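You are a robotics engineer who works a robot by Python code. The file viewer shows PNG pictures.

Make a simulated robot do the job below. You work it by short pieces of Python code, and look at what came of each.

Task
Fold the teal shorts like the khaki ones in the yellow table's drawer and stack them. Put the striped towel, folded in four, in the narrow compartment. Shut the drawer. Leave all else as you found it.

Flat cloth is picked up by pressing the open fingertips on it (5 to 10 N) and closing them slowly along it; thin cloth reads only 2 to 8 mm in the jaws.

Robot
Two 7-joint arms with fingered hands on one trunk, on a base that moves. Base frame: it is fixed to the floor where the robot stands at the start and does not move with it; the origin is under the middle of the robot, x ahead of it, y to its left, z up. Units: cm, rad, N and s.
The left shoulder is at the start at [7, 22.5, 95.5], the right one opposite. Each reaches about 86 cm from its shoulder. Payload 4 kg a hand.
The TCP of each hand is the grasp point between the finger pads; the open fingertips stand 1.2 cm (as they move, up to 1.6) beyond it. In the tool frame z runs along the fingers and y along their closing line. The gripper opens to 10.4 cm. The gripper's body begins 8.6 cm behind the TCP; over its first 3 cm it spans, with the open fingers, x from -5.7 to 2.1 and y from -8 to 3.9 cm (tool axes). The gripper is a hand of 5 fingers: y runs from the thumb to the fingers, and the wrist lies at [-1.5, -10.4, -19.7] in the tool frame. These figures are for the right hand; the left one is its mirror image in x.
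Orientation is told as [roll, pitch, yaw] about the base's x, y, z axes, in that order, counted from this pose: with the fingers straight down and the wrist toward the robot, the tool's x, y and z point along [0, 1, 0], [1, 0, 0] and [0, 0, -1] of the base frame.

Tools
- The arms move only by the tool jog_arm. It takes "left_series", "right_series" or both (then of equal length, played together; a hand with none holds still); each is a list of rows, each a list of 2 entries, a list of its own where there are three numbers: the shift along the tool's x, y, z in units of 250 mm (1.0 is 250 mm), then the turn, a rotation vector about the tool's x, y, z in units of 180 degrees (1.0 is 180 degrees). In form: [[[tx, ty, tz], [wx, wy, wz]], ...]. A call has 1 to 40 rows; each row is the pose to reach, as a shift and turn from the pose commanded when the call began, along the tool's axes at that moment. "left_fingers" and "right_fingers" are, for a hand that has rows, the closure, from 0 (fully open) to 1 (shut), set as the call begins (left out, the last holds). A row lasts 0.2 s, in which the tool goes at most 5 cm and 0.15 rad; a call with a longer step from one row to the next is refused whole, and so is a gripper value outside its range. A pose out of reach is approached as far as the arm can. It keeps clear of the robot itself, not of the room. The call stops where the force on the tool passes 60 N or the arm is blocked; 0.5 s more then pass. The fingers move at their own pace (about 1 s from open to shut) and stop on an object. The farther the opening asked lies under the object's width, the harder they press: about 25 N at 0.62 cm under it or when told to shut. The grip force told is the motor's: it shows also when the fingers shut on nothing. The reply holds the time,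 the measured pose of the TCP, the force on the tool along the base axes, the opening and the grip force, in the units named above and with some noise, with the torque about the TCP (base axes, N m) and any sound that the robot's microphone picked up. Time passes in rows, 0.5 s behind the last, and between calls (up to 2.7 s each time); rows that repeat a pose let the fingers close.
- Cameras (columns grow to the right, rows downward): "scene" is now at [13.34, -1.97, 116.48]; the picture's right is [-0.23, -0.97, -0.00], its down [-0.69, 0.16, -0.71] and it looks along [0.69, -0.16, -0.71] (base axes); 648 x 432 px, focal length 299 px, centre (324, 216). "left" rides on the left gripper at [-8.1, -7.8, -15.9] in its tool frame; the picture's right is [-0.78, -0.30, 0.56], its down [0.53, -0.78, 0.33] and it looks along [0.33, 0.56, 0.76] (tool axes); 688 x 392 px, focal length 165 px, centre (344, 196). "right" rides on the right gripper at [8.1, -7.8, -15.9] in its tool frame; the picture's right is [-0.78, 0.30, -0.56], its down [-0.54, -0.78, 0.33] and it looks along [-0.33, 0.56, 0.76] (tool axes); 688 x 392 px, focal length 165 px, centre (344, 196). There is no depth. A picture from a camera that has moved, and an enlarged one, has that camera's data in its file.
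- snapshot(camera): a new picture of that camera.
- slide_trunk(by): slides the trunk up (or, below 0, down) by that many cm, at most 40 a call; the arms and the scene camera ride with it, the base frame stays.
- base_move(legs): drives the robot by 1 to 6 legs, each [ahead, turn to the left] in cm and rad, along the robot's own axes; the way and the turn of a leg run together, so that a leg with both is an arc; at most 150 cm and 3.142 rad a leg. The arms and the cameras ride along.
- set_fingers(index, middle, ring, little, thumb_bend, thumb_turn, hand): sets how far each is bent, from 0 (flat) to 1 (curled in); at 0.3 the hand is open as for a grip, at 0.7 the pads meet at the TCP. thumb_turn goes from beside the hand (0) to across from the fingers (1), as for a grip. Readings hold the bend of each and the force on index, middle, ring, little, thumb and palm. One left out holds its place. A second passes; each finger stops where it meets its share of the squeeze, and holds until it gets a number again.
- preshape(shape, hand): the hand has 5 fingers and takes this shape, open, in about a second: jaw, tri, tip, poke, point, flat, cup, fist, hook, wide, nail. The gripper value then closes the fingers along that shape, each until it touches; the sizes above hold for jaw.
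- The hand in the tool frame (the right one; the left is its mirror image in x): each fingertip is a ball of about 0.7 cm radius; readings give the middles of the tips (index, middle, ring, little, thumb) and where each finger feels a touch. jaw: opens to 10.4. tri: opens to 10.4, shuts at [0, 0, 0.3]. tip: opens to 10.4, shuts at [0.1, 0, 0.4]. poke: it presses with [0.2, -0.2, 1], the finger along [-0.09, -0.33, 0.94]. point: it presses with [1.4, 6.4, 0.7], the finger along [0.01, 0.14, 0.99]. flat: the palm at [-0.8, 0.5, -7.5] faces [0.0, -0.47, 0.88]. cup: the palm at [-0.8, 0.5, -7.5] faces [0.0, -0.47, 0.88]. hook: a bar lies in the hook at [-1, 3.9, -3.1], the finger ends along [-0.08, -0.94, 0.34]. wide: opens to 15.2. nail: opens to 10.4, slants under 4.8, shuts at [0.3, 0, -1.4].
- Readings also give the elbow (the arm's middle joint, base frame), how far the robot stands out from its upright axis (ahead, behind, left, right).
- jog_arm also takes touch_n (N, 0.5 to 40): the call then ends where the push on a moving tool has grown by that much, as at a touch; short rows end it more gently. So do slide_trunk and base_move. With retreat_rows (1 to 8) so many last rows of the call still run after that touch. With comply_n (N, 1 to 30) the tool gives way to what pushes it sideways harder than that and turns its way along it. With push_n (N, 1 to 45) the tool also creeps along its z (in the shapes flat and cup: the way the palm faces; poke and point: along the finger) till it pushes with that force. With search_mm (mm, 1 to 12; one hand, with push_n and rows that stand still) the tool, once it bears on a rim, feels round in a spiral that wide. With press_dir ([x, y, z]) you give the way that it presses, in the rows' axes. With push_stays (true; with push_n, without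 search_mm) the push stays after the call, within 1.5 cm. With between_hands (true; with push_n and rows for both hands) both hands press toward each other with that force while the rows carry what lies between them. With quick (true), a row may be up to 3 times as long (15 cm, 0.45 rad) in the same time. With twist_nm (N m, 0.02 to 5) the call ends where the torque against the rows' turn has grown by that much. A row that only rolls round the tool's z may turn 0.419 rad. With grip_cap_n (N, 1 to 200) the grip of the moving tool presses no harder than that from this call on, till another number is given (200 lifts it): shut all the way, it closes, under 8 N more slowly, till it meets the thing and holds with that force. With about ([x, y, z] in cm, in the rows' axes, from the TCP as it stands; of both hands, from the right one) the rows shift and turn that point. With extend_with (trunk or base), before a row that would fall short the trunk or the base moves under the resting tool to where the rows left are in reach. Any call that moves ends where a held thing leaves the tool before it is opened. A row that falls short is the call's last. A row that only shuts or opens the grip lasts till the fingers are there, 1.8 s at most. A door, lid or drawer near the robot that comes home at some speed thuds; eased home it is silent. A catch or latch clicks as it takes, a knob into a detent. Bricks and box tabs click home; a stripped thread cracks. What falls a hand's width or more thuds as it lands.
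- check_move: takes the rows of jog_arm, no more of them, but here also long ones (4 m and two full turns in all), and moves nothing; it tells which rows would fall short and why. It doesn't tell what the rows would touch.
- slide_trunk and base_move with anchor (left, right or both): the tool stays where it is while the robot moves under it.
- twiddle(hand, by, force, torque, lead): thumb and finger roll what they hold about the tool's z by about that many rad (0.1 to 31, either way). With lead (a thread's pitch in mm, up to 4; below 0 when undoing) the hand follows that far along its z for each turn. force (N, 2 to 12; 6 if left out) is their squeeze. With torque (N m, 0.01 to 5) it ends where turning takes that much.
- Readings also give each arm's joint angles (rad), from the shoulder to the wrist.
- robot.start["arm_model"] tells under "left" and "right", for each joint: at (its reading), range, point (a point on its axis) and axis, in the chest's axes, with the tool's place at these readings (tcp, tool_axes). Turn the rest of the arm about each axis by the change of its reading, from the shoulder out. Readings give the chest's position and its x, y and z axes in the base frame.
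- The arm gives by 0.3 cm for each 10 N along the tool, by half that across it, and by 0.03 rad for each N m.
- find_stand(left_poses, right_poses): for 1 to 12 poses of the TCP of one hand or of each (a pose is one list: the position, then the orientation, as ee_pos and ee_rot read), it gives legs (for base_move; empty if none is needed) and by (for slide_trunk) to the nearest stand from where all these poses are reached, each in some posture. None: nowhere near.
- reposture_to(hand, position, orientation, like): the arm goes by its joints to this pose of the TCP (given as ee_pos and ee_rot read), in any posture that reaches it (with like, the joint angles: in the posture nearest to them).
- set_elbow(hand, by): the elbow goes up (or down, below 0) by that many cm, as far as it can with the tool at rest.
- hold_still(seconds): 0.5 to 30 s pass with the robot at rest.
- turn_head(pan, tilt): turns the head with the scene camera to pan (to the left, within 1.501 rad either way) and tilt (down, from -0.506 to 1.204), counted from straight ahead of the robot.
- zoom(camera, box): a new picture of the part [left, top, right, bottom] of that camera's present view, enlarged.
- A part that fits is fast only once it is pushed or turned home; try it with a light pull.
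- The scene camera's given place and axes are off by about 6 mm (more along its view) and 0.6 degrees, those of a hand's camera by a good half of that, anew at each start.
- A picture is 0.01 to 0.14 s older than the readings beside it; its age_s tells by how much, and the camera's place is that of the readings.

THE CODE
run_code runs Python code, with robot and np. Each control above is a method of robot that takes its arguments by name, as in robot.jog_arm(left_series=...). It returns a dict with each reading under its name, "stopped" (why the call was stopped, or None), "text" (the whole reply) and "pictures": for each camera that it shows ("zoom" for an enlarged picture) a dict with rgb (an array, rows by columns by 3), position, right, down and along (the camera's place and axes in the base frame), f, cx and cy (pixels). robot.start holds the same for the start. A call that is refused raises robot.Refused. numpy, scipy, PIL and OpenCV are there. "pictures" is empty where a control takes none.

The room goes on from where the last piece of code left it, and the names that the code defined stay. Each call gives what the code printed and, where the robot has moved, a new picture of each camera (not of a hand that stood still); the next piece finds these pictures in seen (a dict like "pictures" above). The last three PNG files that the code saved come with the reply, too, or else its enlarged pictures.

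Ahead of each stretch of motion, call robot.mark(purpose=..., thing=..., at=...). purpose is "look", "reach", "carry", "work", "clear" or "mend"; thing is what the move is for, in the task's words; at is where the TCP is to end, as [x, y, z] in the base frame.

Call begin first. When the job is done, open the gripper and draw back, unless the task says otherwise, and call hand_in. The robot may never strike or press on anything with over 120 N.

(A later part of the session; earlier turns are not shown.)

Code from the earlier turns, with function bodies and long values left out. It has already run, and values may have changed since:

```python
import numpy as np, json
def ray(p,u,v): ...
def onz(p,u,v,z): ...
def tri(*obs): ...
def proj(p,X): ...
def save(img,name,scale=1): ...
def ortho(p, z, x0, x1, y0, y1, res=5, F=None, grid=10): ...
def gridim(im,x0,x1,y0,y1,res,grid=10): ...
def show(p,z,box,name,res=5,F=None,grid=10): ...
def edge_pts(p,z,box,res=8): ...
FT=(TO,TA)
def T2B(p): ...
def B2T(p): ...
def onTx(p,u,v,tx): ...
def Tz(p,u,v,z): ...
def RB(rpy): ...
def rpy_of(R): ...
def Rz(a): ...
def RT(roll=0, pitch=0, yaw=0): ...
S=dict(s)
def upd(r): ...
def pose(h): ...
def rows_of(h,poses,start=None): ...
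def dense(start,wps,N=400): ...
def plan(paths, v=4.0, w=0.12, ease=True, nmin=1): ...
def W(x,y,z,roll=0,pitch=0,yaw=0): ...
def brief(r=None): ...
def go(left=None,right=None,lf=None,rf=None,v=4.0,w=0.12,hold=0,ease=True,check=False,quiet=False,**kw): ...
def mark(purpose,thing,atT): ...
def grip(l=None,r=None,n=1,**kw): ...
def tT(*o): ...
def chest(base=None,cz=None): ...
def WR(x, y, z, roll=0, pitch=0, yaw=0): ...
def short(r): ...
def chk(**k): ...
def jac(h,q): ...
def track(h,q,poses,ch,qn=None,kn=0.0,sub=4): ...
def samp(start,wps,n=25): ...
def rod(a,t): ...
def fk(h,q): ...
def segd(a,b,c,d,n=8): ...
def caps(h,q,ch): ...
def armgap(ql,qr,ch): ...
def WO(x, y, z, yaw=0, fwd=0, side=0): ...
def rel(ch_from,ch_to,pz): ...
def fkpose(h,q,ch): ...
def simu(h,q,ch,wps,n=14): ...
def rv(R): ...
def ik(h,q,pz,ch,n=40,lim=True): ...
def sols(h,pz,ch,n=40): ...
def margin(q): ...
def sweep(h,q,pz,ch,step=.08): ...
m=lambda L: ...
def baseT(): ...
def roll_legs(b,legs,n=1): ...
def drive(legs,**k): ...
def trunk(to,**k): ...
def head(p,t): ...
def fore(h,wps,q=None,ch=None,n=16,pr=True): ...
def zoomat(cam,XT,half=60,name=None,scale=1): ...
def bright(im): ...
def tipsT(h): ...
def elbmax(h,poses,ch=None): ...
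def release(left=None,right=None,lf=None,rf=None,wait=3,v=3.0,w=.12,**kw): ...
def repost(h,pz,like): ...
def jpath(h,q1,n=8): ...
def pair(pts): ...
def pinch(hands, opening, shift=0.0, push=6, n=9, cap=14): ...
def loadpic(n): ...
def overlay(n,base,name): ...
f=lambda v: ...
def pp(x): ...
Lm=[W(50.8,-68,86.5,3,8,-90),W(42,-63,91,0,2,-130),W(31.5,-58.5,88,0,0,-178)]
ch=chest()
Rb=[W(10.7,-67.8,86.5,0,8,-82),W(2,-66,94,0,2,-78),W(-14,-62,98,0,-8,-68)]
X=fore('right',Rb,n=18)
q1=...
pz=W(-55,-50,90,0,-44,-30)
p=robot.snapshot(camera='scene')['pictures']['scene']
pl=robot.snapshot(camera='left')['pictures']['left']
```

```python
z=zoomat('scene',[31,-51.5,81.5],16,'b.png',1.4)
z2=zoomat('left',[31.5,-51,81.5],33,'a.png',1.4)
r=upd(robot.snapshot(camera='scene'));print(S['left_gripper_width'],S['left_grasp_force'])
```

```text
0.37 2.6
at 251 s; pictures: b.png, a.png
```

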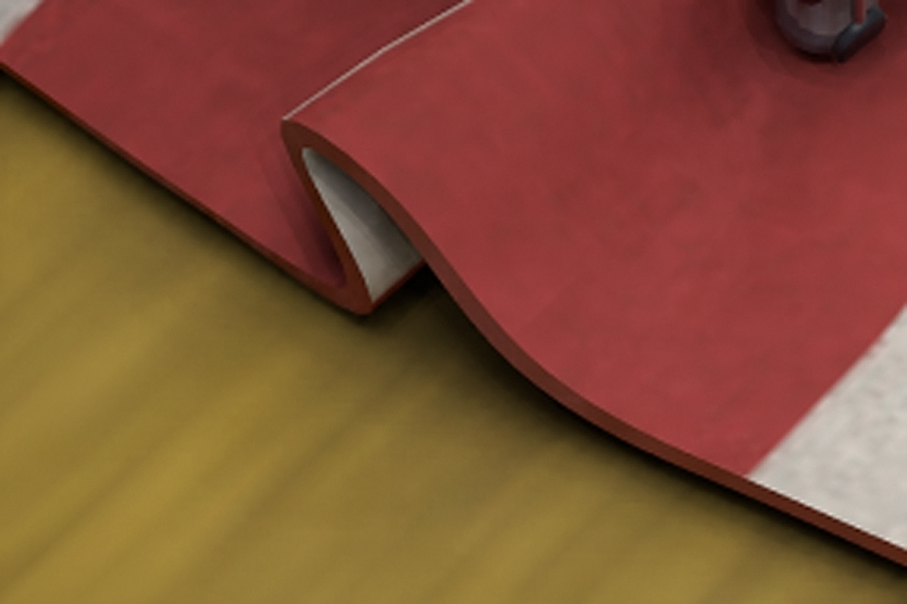

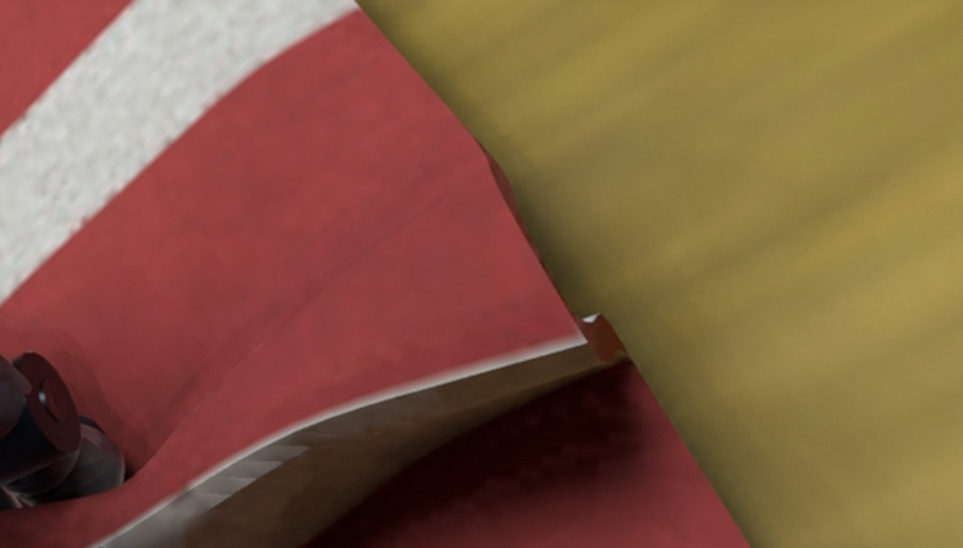

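```python
mark('work','striped towel',[30,-59,108])
r=grip(l=1.0,n=2,push_n=6,grip_cap_n=13)
r=go(left=[W(30.9,-58.2,90,0,0,-179),W(30,-59,108,0,0,-179)],v=2.6)
z=zoomat('scene',[30,-58,95],75,'a.png',1.5)
```

```text
left T [ 31.1 -58.1  81.8] rpy [ 2.000e-01 -1.000e-01 -1.791e+02] F [-1.3, -0.6, 6.4] w 0.0 g 13.7 ff [0.1, 0.1, 0.1, 0.1, 0.0, 0.0] elb [ 42. -29. 109.] q [ 1.02  1.24 -1.25  1.35  2.11 -1.32 -1.64]
right T [-55.1 -49.9  90. ] rpy [ -0.2 -44.2 -29.9] F [-0.5, -0.9, 0.1] w 4.22 g 0.0 ff [0.1, 0.1, 0.1, 0.0, 0.0, 0.1] elb [-67. -18. 117.] q [ 0.9   1.74 -1.64  1.55  0.24  1.25  0.86]
base T [-11.6 -12.7] -1.548 chest z 115.06 t 251.9
  > left joints allow a turn about the tool's z of: [1.745, -1.047]
left T [ 29.9 -59.1 107.6] rpy [   0.     0.  -179.2] F [0.9, 0.0, -1.3] w 0.0 g 12.9 ff [0.0, 0.0, 0.0, 0.0, 0.0, 0.0] elb [ 42. -32. 115.] q [ 1.48  1.19 -1.04  1.36  2.11 -1.84 -1.22]
right T [-55.  -50.1  90. ] rpy [ -0.2 -44.  -29.9] F [0.7, -0.2, -0.2] w 4.22 g 0.1 ff [0.0, 0.1, 0.0, 0.1, 0.0, 0.1] elb [-67. -18. 117.] q [ 0.9   1.74 -1.64  1.55  0.24  1.25  0.86]
base T [-11.6 -12.7] -1.548 chest z 114.95 t 254.8
  > left joints allow a turn about the tool's z of: [1.047, -4.189]
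at 255 s; pictures: scene, left, a.png
```

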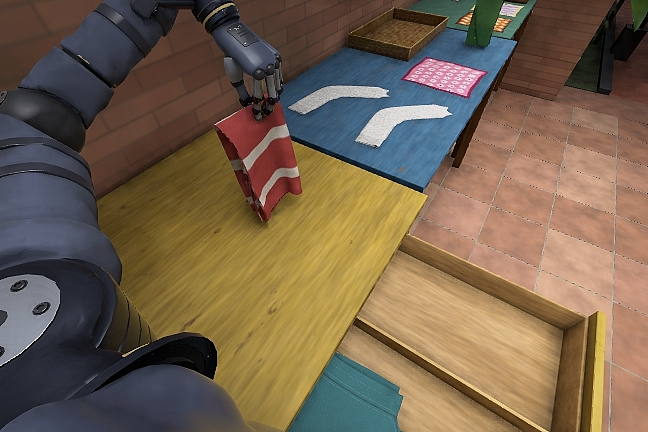

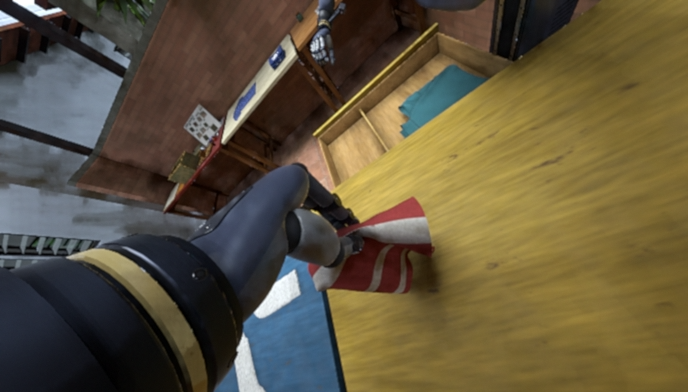

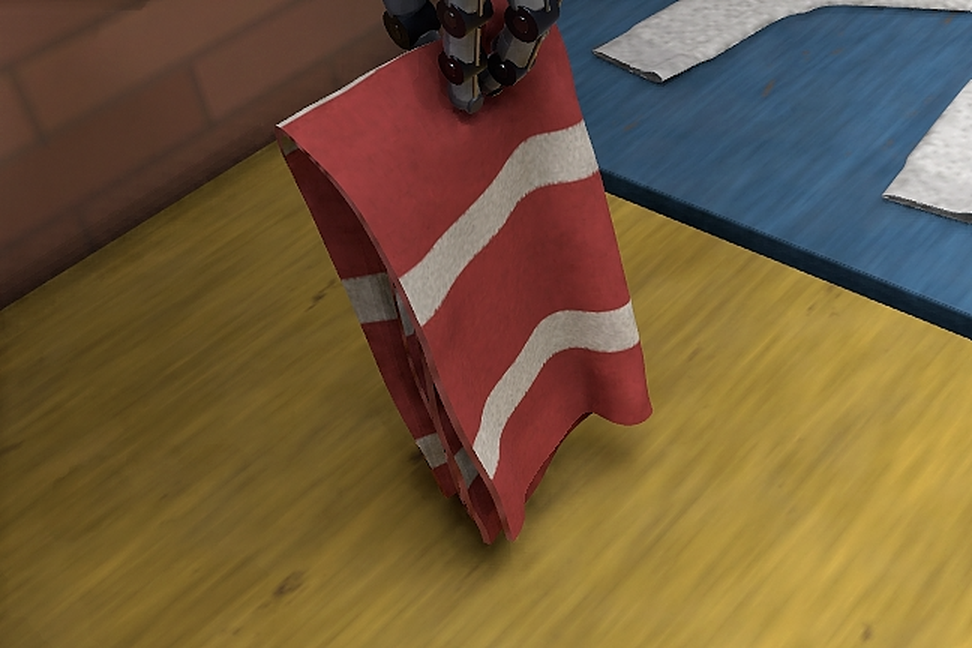

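```python
z=zoomat('scene',[30,-52,102],30,'a.png',1.5)
z=zoomat('scene',[30,-54,88],30,'b.png',1.5)
z=zoomat('right',[30,-59,95],35,'c.png',1.5)
```

```text
at 258 s; pictures: a.png, b.png, c.png
```

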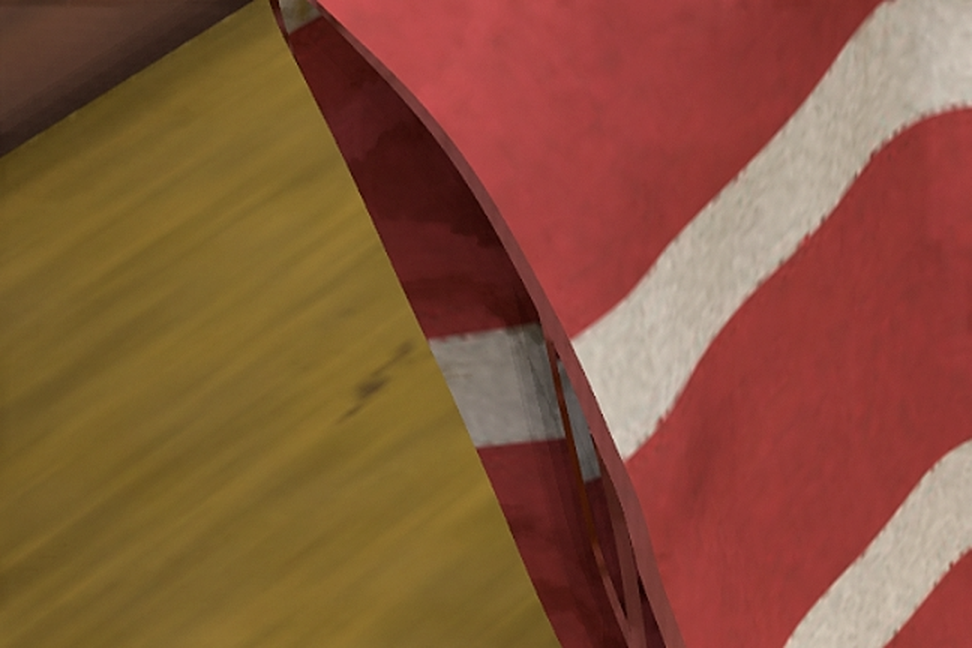

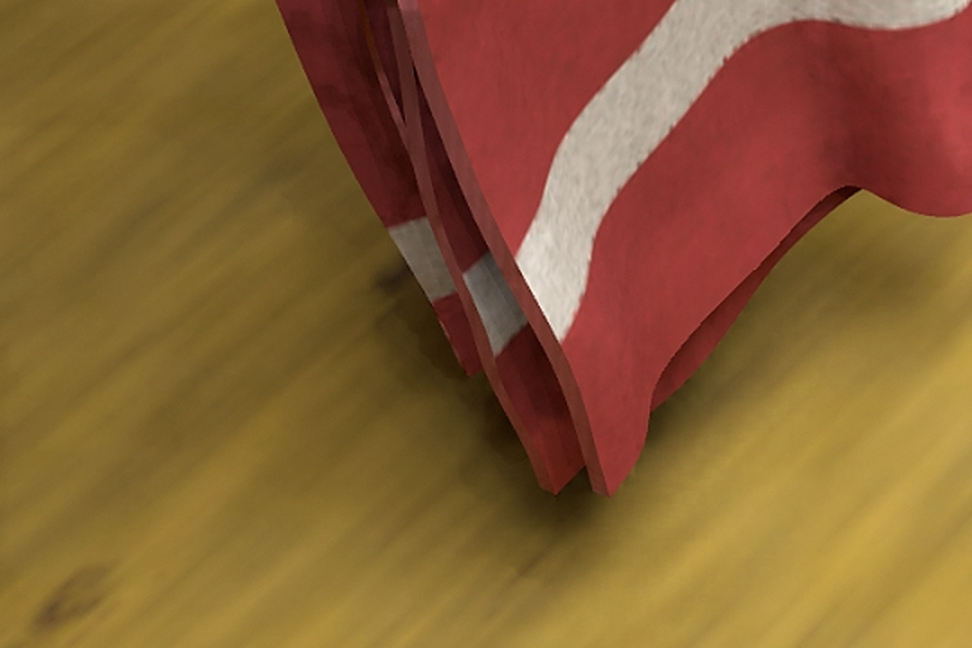

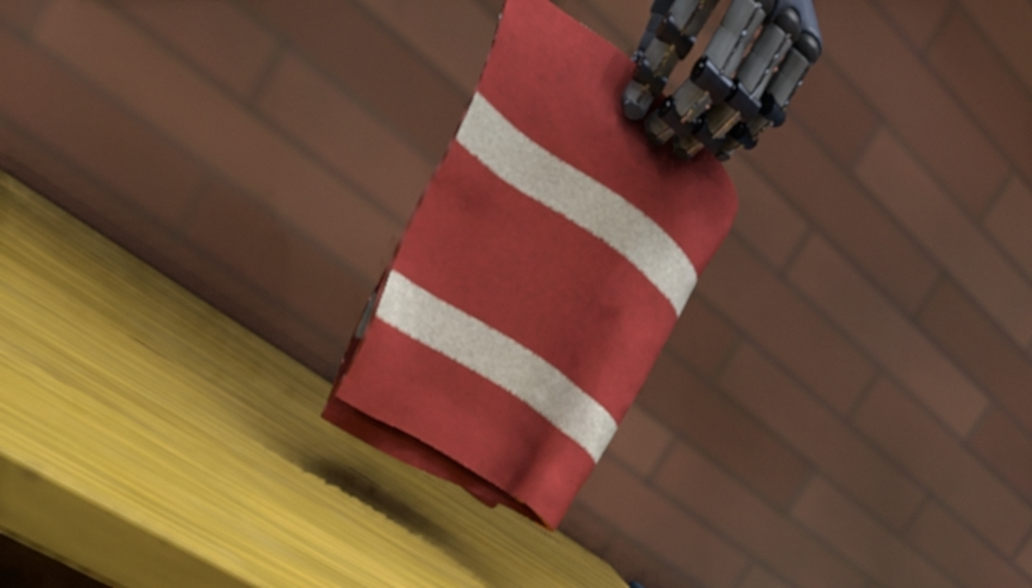

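```python
def onx(pic,uv,x):
    d=np.array(pic['along'])+np.array(pic['right'])*(uv[0]-pic['cx'])/pic['f']+np.array(pic['down'])*(uv[1]-pic['cy'])/pic['f']
    o=B2T(np.array(pic['position']));d=B2T(np.array(pic['position'])+d)-o
    return (o+d*(x-o[0])/d[0]).round(1)
for uv in [(335,397),(322,415),(553,528),(495,505),(738,200),(510,0)]:
    print(uv,onx(z,np.array(uv)/1.5,28.5))
Lc=[W(8,-60.5,108,0,0,-179),W(-18,-62,104,0,0,-179),W(-33.5,-62.3,96,0,0,-179)]
Ld=[W(-33.5,-62.3,93,0,0,-179),W(-30.5,-62.3,89.5,0,0,-179),W(-20,-62.3,79.5,0,0,-179),W(-10.5,-62.3,70,0,0,-179)]
XL=fore('left',Lc+Ld,n=40)
ch=chest();print('gap',min(armgap(a[0],np.array(S['right_joint angles']),ch) for a in XL))
go(left=Lc+Ld,check=True)
```

```text
(335, 397) [ 28.5 -53.9  84.6]
(322, 415) [ 28.5 -53.8  83.3]
(553, 528) [ 28.5 -66.7  85. ]
(495, 505) [ 28.5 -63.3  84.3]
(738, 200) [ 28.5 -65.6 107.2]
(510, 0) [ 28.5 -51.7 106.7]
left err 0.0 marg 0.21 q end [ 1.03  0.41 -1.54  1.35  1.6  -0.79 -0.84] elb zmin 99.1 ymax -32.4
    [[38, -38, 115], [27, -48, 115], [10, -52, 114], [12, -51, 107], [22, -46, 100], [23, -45, 99]]
gap 17.968972908375374
28 rows: every row is in reach
left fingertips at the last pose, as now bent (base frame): [[53.5, -52.3, 69.6], [54.0, -53.9, 69.5], [54.6, -55.5, 69.9], [54.8, -57.0, 71.2], [55.8, -52.4, 69.6]]
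at 258 s; pictures: scene
```

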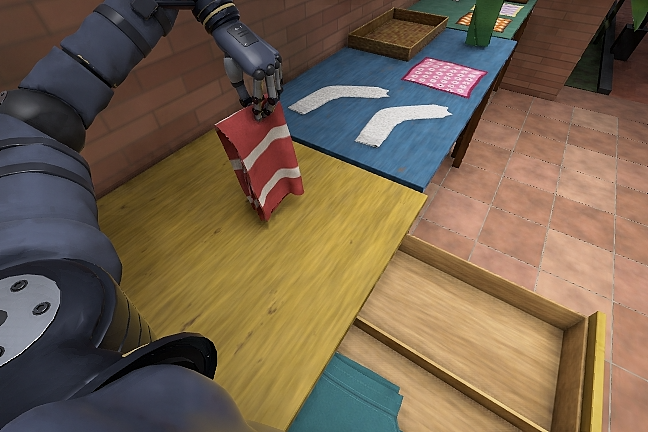

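```python
mark('carry','striped towel',[-10.5,-62.3,70])
Lc=[W(6,-60.6,108.5,0,0,-179),W(-19,-62,104,0,0,-179),W(-33.5,-62.3,94.5,0,0,-179)]
r=go(left=Lc,v=3.2)
z=zoomat('scene',[-30,-62,78],90,'a.png',1.5)
z2=zoomat('right',[-33,-62,80],110,'b.png',1.3)
```

```text
left T [-33.3 -62.4  94.4] rpy [-1.000e-01  1.000e-01 -1.788e+02] F [0.5, 0.0, -1.2] w 0.0 g 12.7 ff [0.0, 0.1, 0.1, 0.0, 0.0, 0.1] elb [  6. -52. 113.] q [ 1.5  -0.13 -1.49  1.13  1.7  -1.01 -0.38]
right T [-55.1 -50.1  89.9] rpy [ -0.1 -44.  -29.9] F [0.6, 0.3, 0.2] w 4.22 g 0.0 ff [0.1, 0.0, 0.0, 0.0, 0.0, 0.1] elb [-67. -18. 117.] q [ 0.89  1.74 -1.63  1.55  0.24  1.25  0.86]
base T [-11.6 -12.7] -1.548 chest z 114.92 t 263.2
  > left joints allow a turn about the tool's z of: [0.524, -1.571]
at 264 s; pictures: scene, left, a.png, b.png
```

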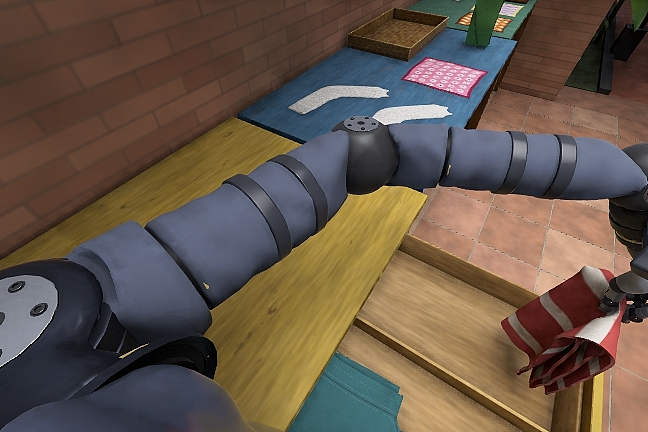

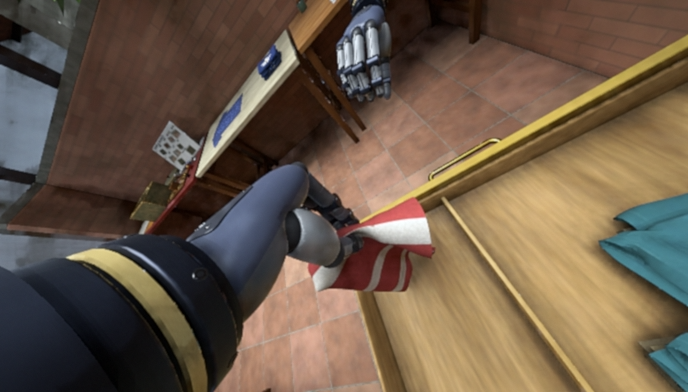

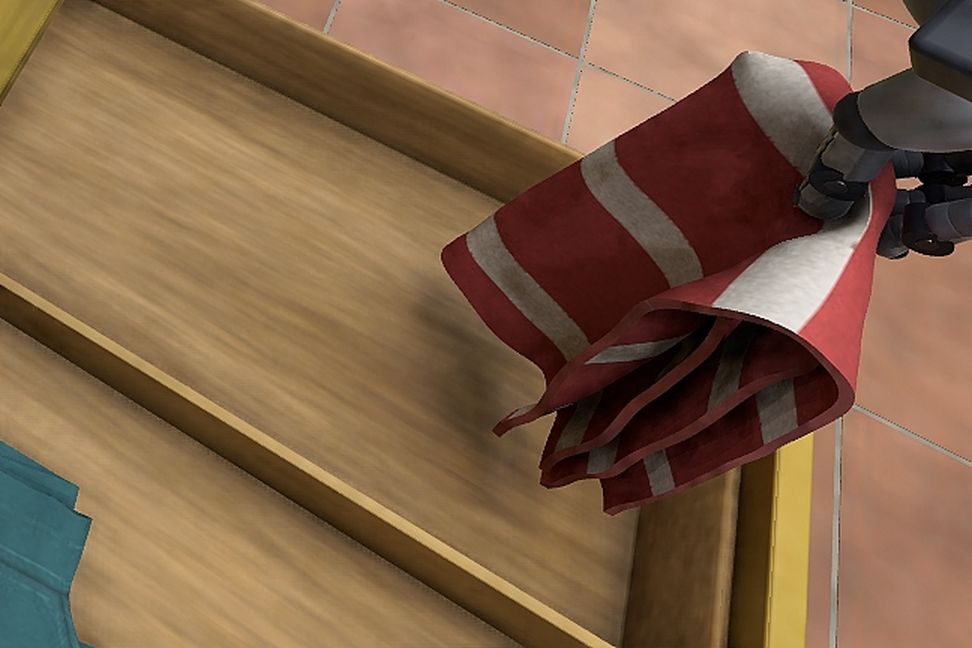

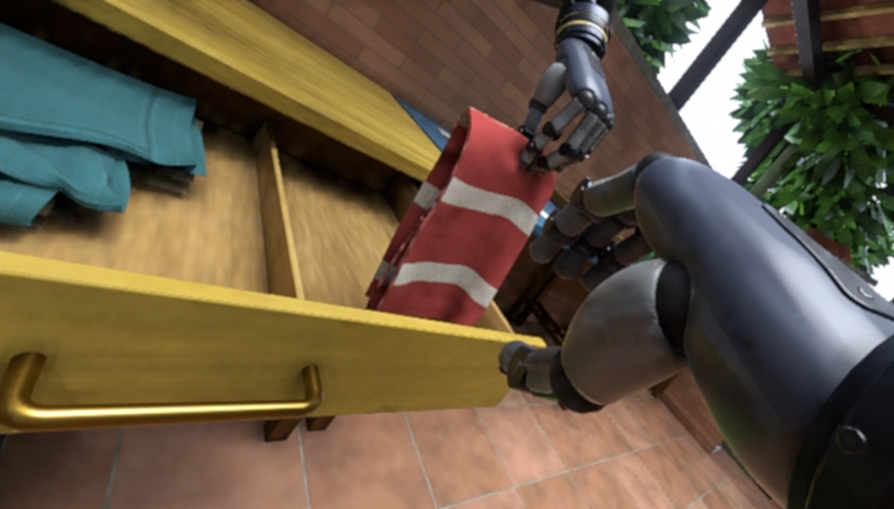

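```python
Ld=[W(-34.5,-62.3,92.2,0,0,-179),W(-29.5,-62.3,89.3,0,0,-179),W(-20,-62.3,80.2,0,0,-179),W(-10.3,-62.3,70.2,0,0,-179)]
r=go(left=Ld,v=2.2,check=True)
if 'every row' in r['text']:
    r=go(left=Ld,v=2.2)
    z=zoomat('scene',[-22,-62,69],70,'a.png',1.5)
    z2=zoomat('left',[-22,-60,69],130,'b.png',1.3)
```

```text
18 rows: every row is in reach
left fingertips at the last pose, as now bent (base frame): [[53.4, -52.3, 69.9], [53.9, -53.9, 69.8], [54.5, -55.5, 70.2], [54.7, -57.0, 71.5], [55.7, -52.4, 69.9]]
left T [-10.4 -62.3  70.3] rpy [-1.000e-01  1.000e-01 -1.788e+02] F [-0.2, 0.0, -0.3] w 0.0 g 13.4 ff [0.1, 0.1, 0.1, 0.1, 0.1, 0.0] elb [ 23. -46. 100.] q [ 1.08  0.42 -1.61  1.36  1.66 -0.75 -0.84]
right T [-55.1 -50.   90. ] rpy [ -0.2 -44.  -29.9] F [0.1, 0.1, 0.9] w 4.22 g 0.1 ff [0.1, 0.0, 0.0, 0.1, 0.0, 0.1] elb [-67. -18. 117.] q [ 0.89  1.74 -1.63  1.55  0.24  1.25  0.85]
base T [-11.6 -12.7] -1.548 chest z 115.19 t 271.1
  > left joints allow a turn about the tool's z of: [2.094, -3.665]
at 271 s; pictures: scene, left, a.png, b.png
```

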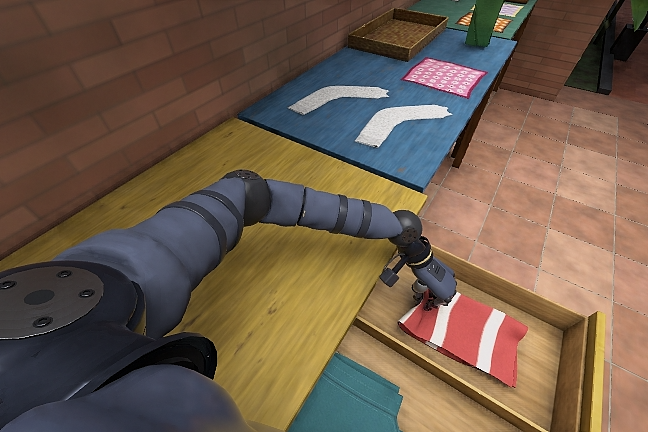

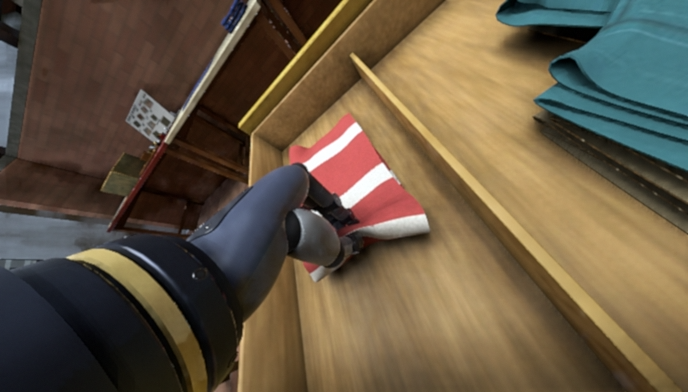

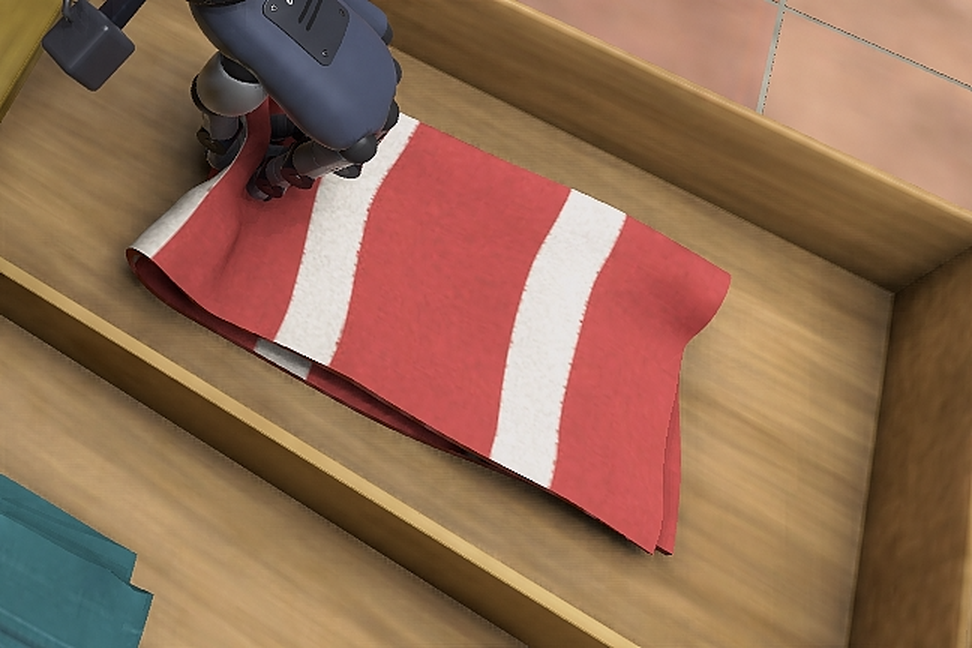

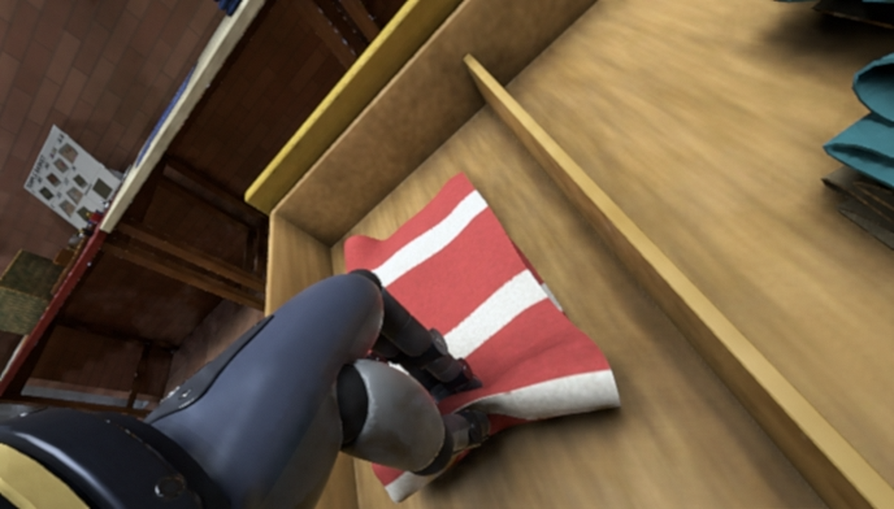

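```python
z=zoomat('scene',[-29,-55,68],28,'a.png',1.5)
z2=zoomat('left',[-26,-55,68],35,'b.png',1.4)
z3=zoomat('right',[-22,-62,69],45,'c.png',1.4)
```

```text
at 271 s; pictures: a.png, b.png, c.png
```

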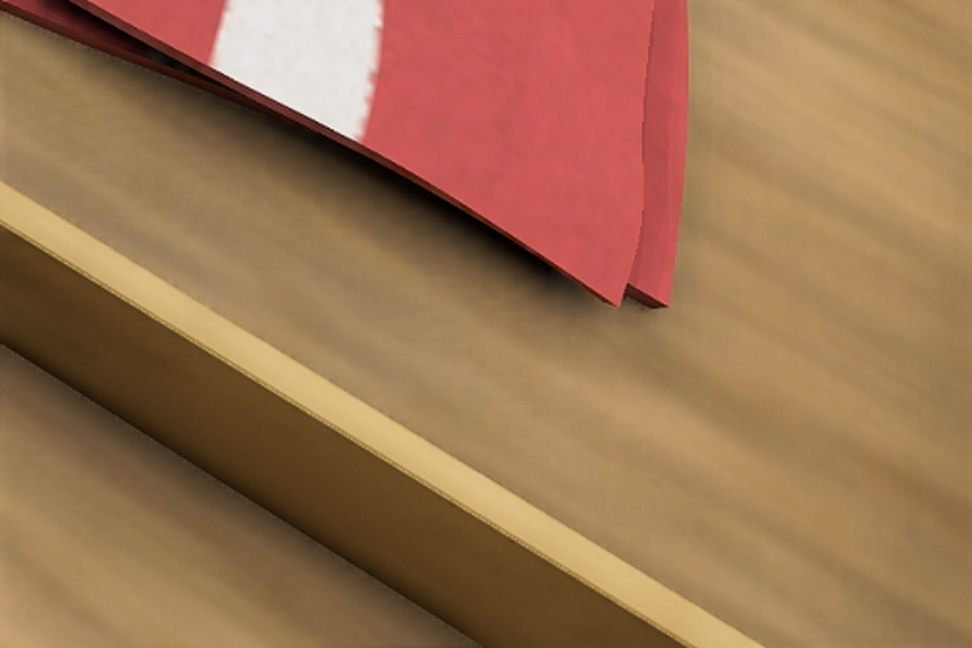

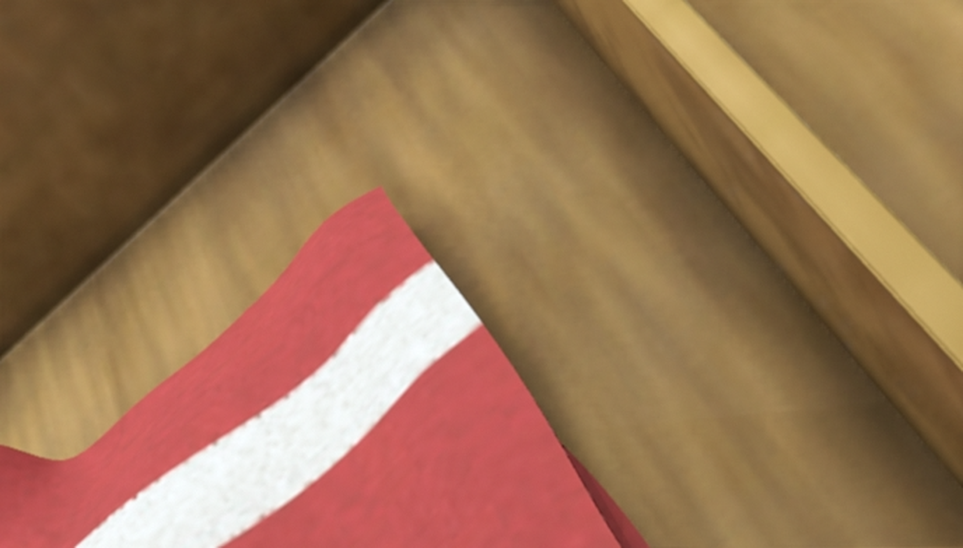

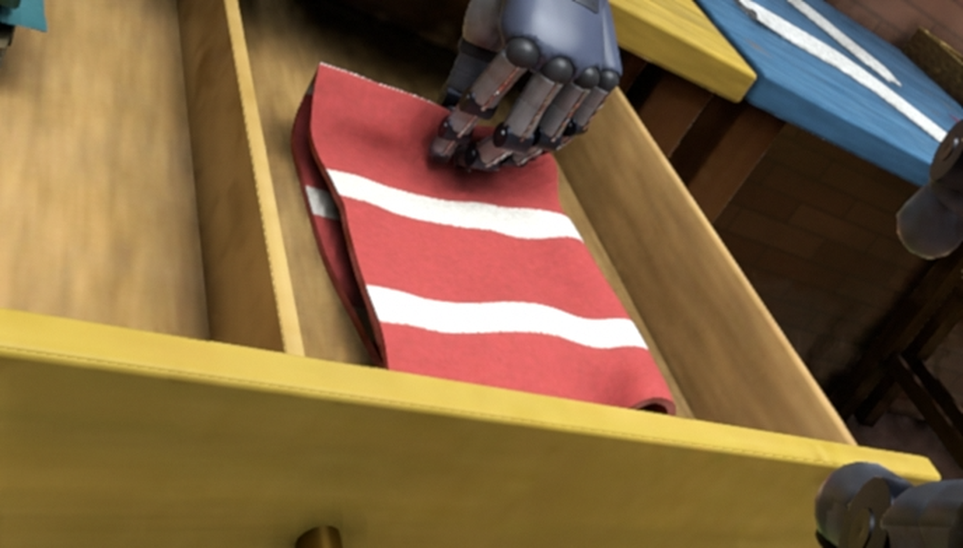

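```python
def ray(pic,uv):
    d=np.array(pic['along'])+np.array(pic['right'])*(uv[0]-pic['cx'])/pic['f']+np.array(pic['down'])*(uv[1]-pic['cy'])/pic['f']
    o=B2T(np.array(pic['position']));d=B2T(np.array(pic['position'])+d)-o
    return o,d/np.linalg.norm(d)
def tri2(obs):
    A=np.zeros((3,3));b=np.zeros(3);rs=[ray(p,np.array(uv)/s) for p,uv,s in obs]
    for o,d in rs:
        M=np.eye(3)-np.outer(d,d);A+=M;b+=M@o
    X=np.linalg.solve(A,b);return X.round(1),[round(float(np.linalg.norm(np.cross(X-o,d))),2) for o,d in rs]
print('stripe2 -x side',tri2([(z,(362,143),1.5),(z2,(434,261),1.4),(z3,(381,321),1.4)]))
print('stripe2 +x side',tri2([(z,(213,66),1.5),(z2,(483,323),1.4),(z3,(366,285),1.4)]))
print('top corner',tri2([(z,(620,303),1.5),(z2,(381,188),1.4)]))
p=robot.snapshot(camera='scene')['pictures']['scene']
zz=zoomat('scene',[-22,-62,69],70)
show(zz,68.5,(-42,0,-78,-46),'a.png',res=22,F=FT,grid=5)
im=z['rgb'].astype(float);save(np.clip((im/255)**0.45*255,0,255).astype(np.uint8),'b.png',1.5)
```

```text
stripe2 -x side (array([-26.6, -56.1,  68.5]), [0.46, 0.47, 0.24])
stripe2 +x side (array([-24. , -55.9,  68.5]), [0.49, 0.48, 0.25])
top corner (array([-30.6, -56.2,  68.2]), [0.32, 0.32])
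at 271 s; pictures: a.png, b.png
```

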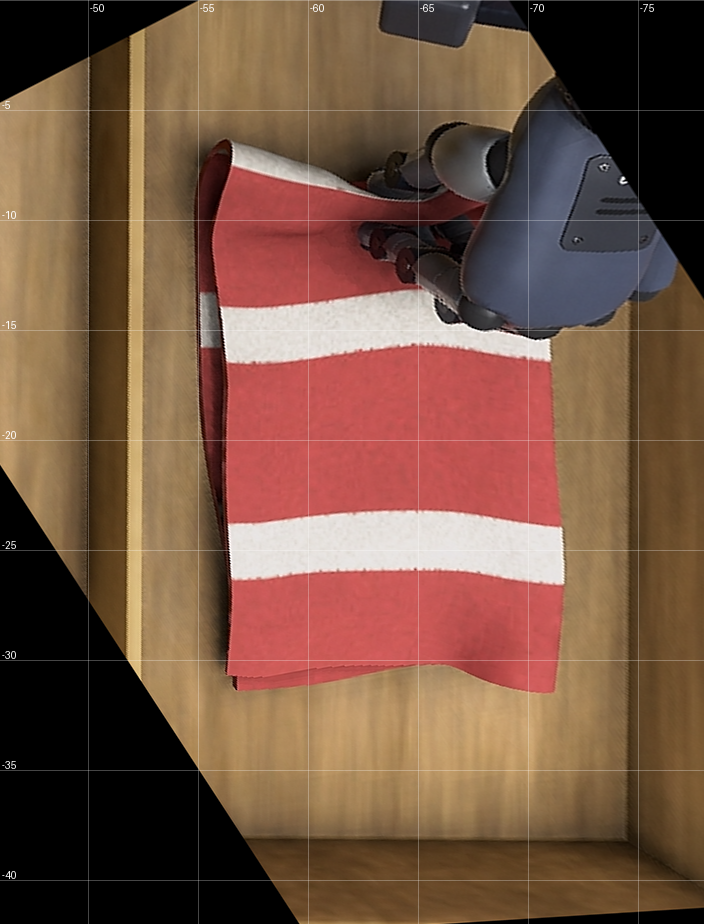

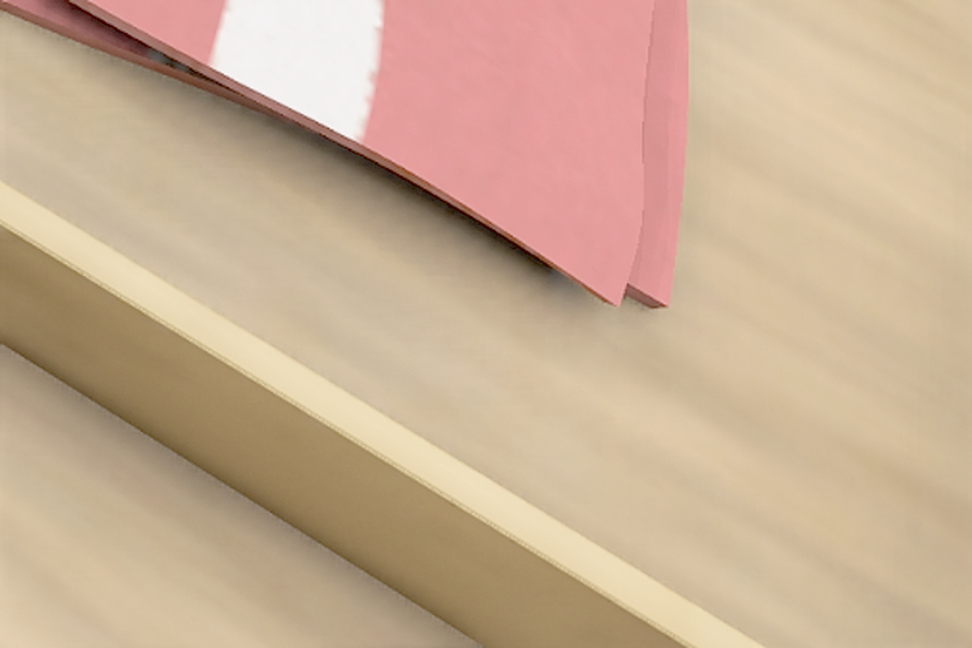

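```python
Lo=[W(-10.8,-62.3,77,0,0,-179),W(-9,-60,88,0,0,-170),W(8,-52,97,0,0,-135)]
XL=fore('left',Lo,n=18)
for y,pit,yaw in [(-57,-60,-20),(-57,-55,-25),(-57,-60,-30),(-29,-60,-20)]:
    Ra=[W(-52,y+3,80,0,(pit-44)/2,(yaw-30)/2),W(-47,y,69.5,0,pit,yaw)]
    Rp=[W(0.3,y,69.5,0,pit,yaw)]
    print(y,pit,yaw);X=fore('right',Ra+Rp,n=36)
    print('  min j6',round(min(x[0][5] for x in X),2),'gap',round(min(armgap(XL[-1][0],x[0],chest()) for x in X),1))
    r=go(right=Ra+Rp,check=True,v=4)
r=go(left=Lo,check=True)
```

```text
left err 0.0 marg 0.12 q end [ 1.56  1.3  -1.5   2.39  1.42 -1.    0.34] elb zmin 101.6 ymax -29.0
    [[26, -47, 105], [28, -47, 109], [31, -45, 111], [35, -42, 114], [40, -35, 115], [43, -29, 115]]
-57 -60 -20
right err 0.1 marg 0.08 q end [ 0.62  0.35 -1.61  1.16  0.64  0.74  0.11] elb zmin 89.4 ymax -20.1
    [[-64, -30, 105], [-55, -35, 95], [-56, -36, 97], [-53, -37, 95], [-45, -39, 90], [-43, -39, 89]]
  min j6 0.74 gap 19.7
20 rows: every row is in reach
right fingertips at the last pose, as now bent (base frame): [[65.3, -44.9, 71.8], [65.1, -46.6, 71.8], [64.5, -48.1, 72.0], [63.4, -49.6, 72.9], [62.3, -45.1, 66.9]]
-57 -55 -25
right err 0.0 marg 0.41 q end [ 0.57  0.39 -1.52  1.3   0.74  0.55 -0.05] elb zmin 88.8 ymax -19.9
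    [[-65, -29, 107], [-59, -34, 98], [-59, -34, 98], [-55, -36, 96], [-46, -38, 90], [-44, -37, 89]]
  min j6 0.55 gap 19.1
20 rows: every row is in reach
right fingertips at the last pose, as now bent (base frame): [[65.5, -45.1, 71.7], [65.1, -46.8, 71.7], [64.4, -48.3, 71.9], [63.3, -49.6, 72.8], [62.1, -44.9, 67.0]]
-57 -60 -30
right err 0.0 marg 0.36 q end [ 0.54  0.36 -1.56  1.26  0.89  0.69 -0.2 ] elb zmin 88.0 ymax -19.9
    [[-65, -29, 106], [-59, -33, 97], [-58, -34, 97], [-55, -36, 94], [-45, -37, 89], [-43, -37, 88]]
  min j6 0.69 gap 19.5
20 rows: every row is in reach
right fingertips at the last pose, as now bent (base frame): [[65.4, -45.3, 71.8], [64.8, -46.9, 71.8], [64.0, -48.3, 72.0], [62.6, -49.5, 72.9], [62.4, -44.9, 66.9]]
-29 -60 -20
right err 0.0 marg 0.1 q end [ 0.43  0.42 -2.09  1.64  1.19  0.95 -0.83] elb zmin 86.8 ymax -14.1
    [[-66, -15, 120], [-65, -27, 105], [-62, -30, 101], [-59, -32, 97], [-48, -33, 88], [-46, -33, 87]]
  min j6 0.95 gap 27.8
24 rows: every row is in reach
right fingertips at the last pose, as now bent (base frame): [[59.8, -17.5, 71.9], [59.6, -19.2, 71.9], [59.0, -20.7, 72.1], [57.9, -22.1, 72.9], [56.8, -17.6, 67.0]]
12 rows: every row is in reach
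left fingertips at the last pose, as now bent (base frame): [[69.4, -39.1, 96.6], [70.8, -39.9, 96.5], [72.3, -40.6, 96.9], [73.5, -41.6, 98.1], [71.2, -37.6, 96.6]]
at 271 s; pictures: scene
```

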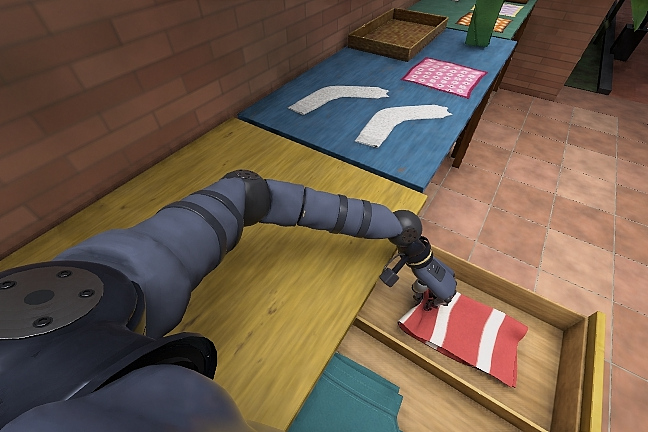

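```python
Lo=[W(-10.8,-62.3,77,0,0,-179),W(-8,-61,88,0,0,-172),W(12,-55,96,0,0,-145)]
mark('clear','striped towel',[12,-55,96])
r=release(left=Lo,lf=0.55,grip_cap_n=200,v=3.6)
zz=zoomat('scene',[-20,-62,69],70,'a.png',1.5)
show(zz,68.5,(-42,0,-78,-46),'b.png',res=22,F=FT,grid=5)
z3=zoomat('right',[-18,-45,69],110,'c.png',1.4)
```

```text
left T [ 12.  -55.2  95.9] rpy [-2.000e-01 -1.000e-01 -1.452e+02] F [-0.3, -0.3, -0.5] w 4.73 g 0.1 ff [0.0, 0.0, 0.0, 0.1, 0.1, 0.0] elb [ 43. -28. 115.] q [ 1.48  1.33 -1.45  2.18  1.68 -0.97 -0.17]
right T [-55.  -50.1  89.9] rpy [ -0.1 -44.1 -30. ] F [0.3, -0.5, 0.5] w 4.22 g 0.0 ff [0.0, 0.0, 0.0, 0.0, 0.0, 0.1] elb [-67. -18. 117.] q [ 0.9   1.74 -1.63  1.55  0.24  1.25  0.86]
base T [-11.6 -12.7] -1.548 chest z 114.8 t 275.9
  > left joints allow a turn about the tool's z of: [3.142, -2.618]
at 276 s; pictures: scene, left, a.png, b.png, c.png
```

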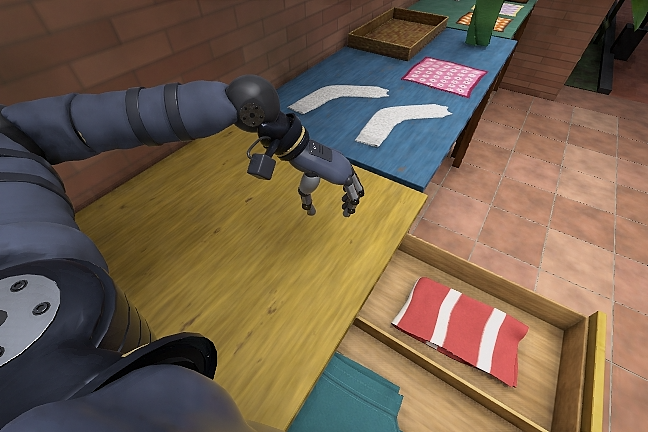

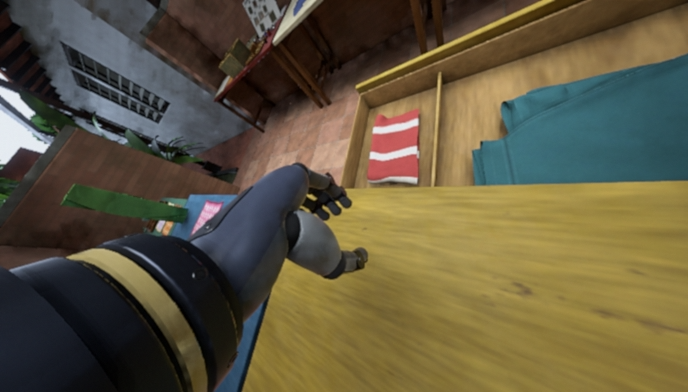

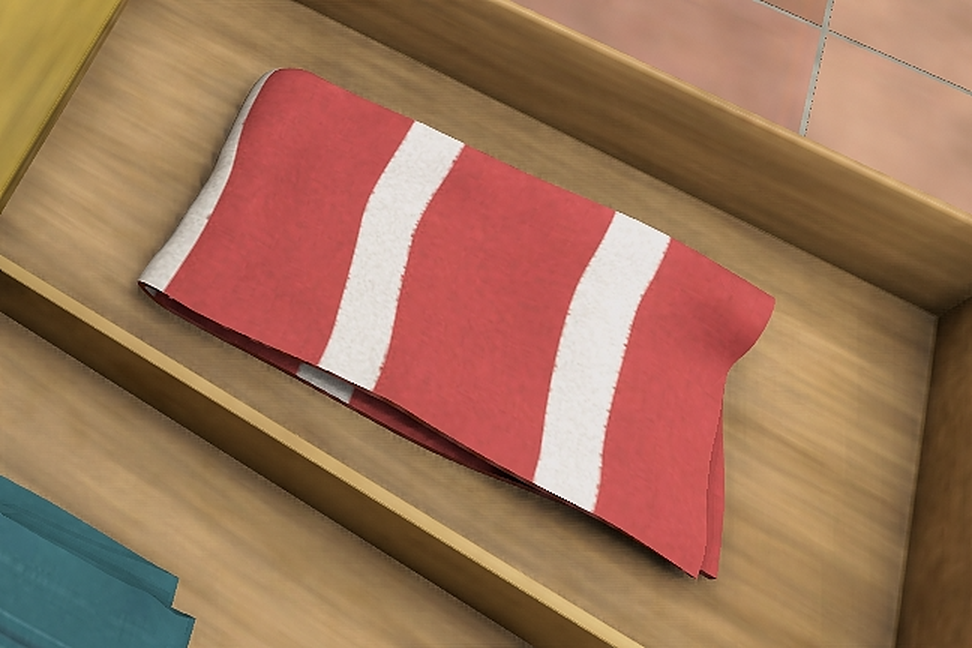

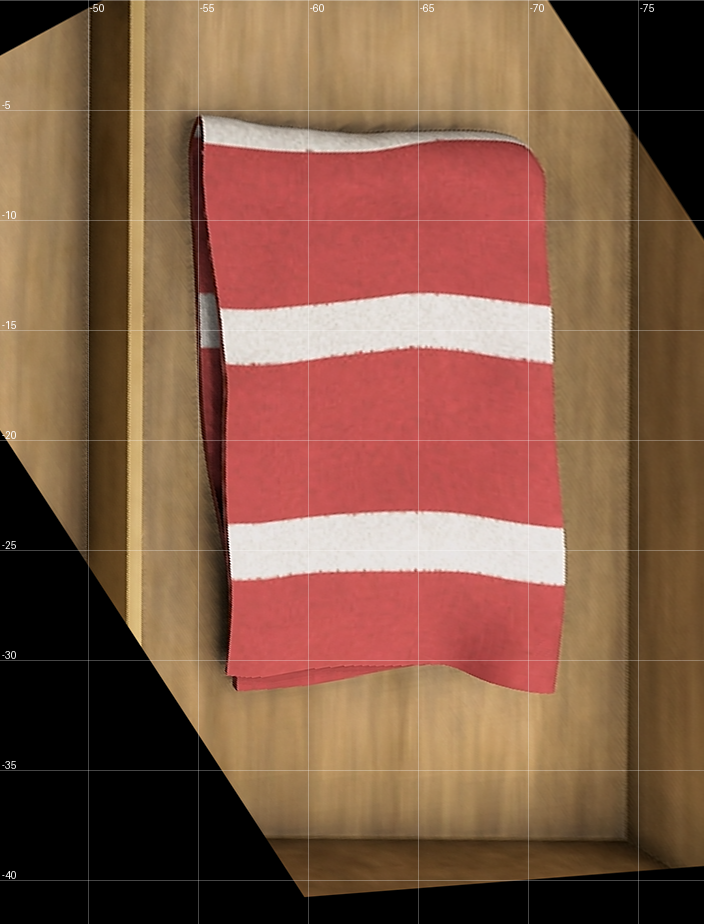

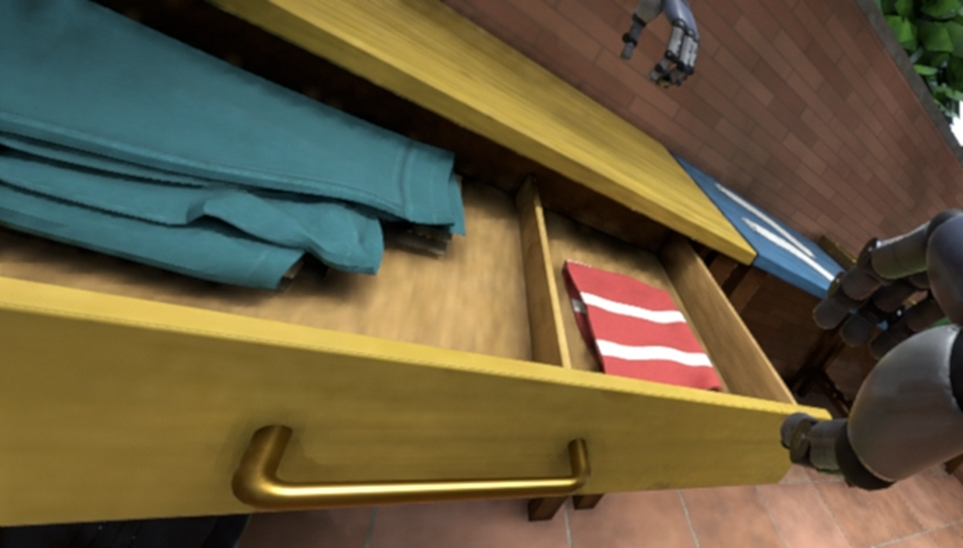

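```python
za=zoomat('left',[-15,-26,72],75,'a.png',1.5)
zb=zoomat('right',[-22,-28,71],85,'b.png',1.5)
pr=robot.snapshot(camera='right')['pictures']['right'];pl=robot.snapshot(camera='left')['pictures']['left']
print(B2T(pr['position']),B2T(pl['position']))
show(pl,72,(-45,5,-55,-5),'c.png',res=16,F=FT,grid=5)
```

```text
[-65.43972193 -34.6252447   95.85      ] [ 13.81402463 -43.90503757 111.81      ]
at 276 s; pictures: a.png, b.png, c.png
```

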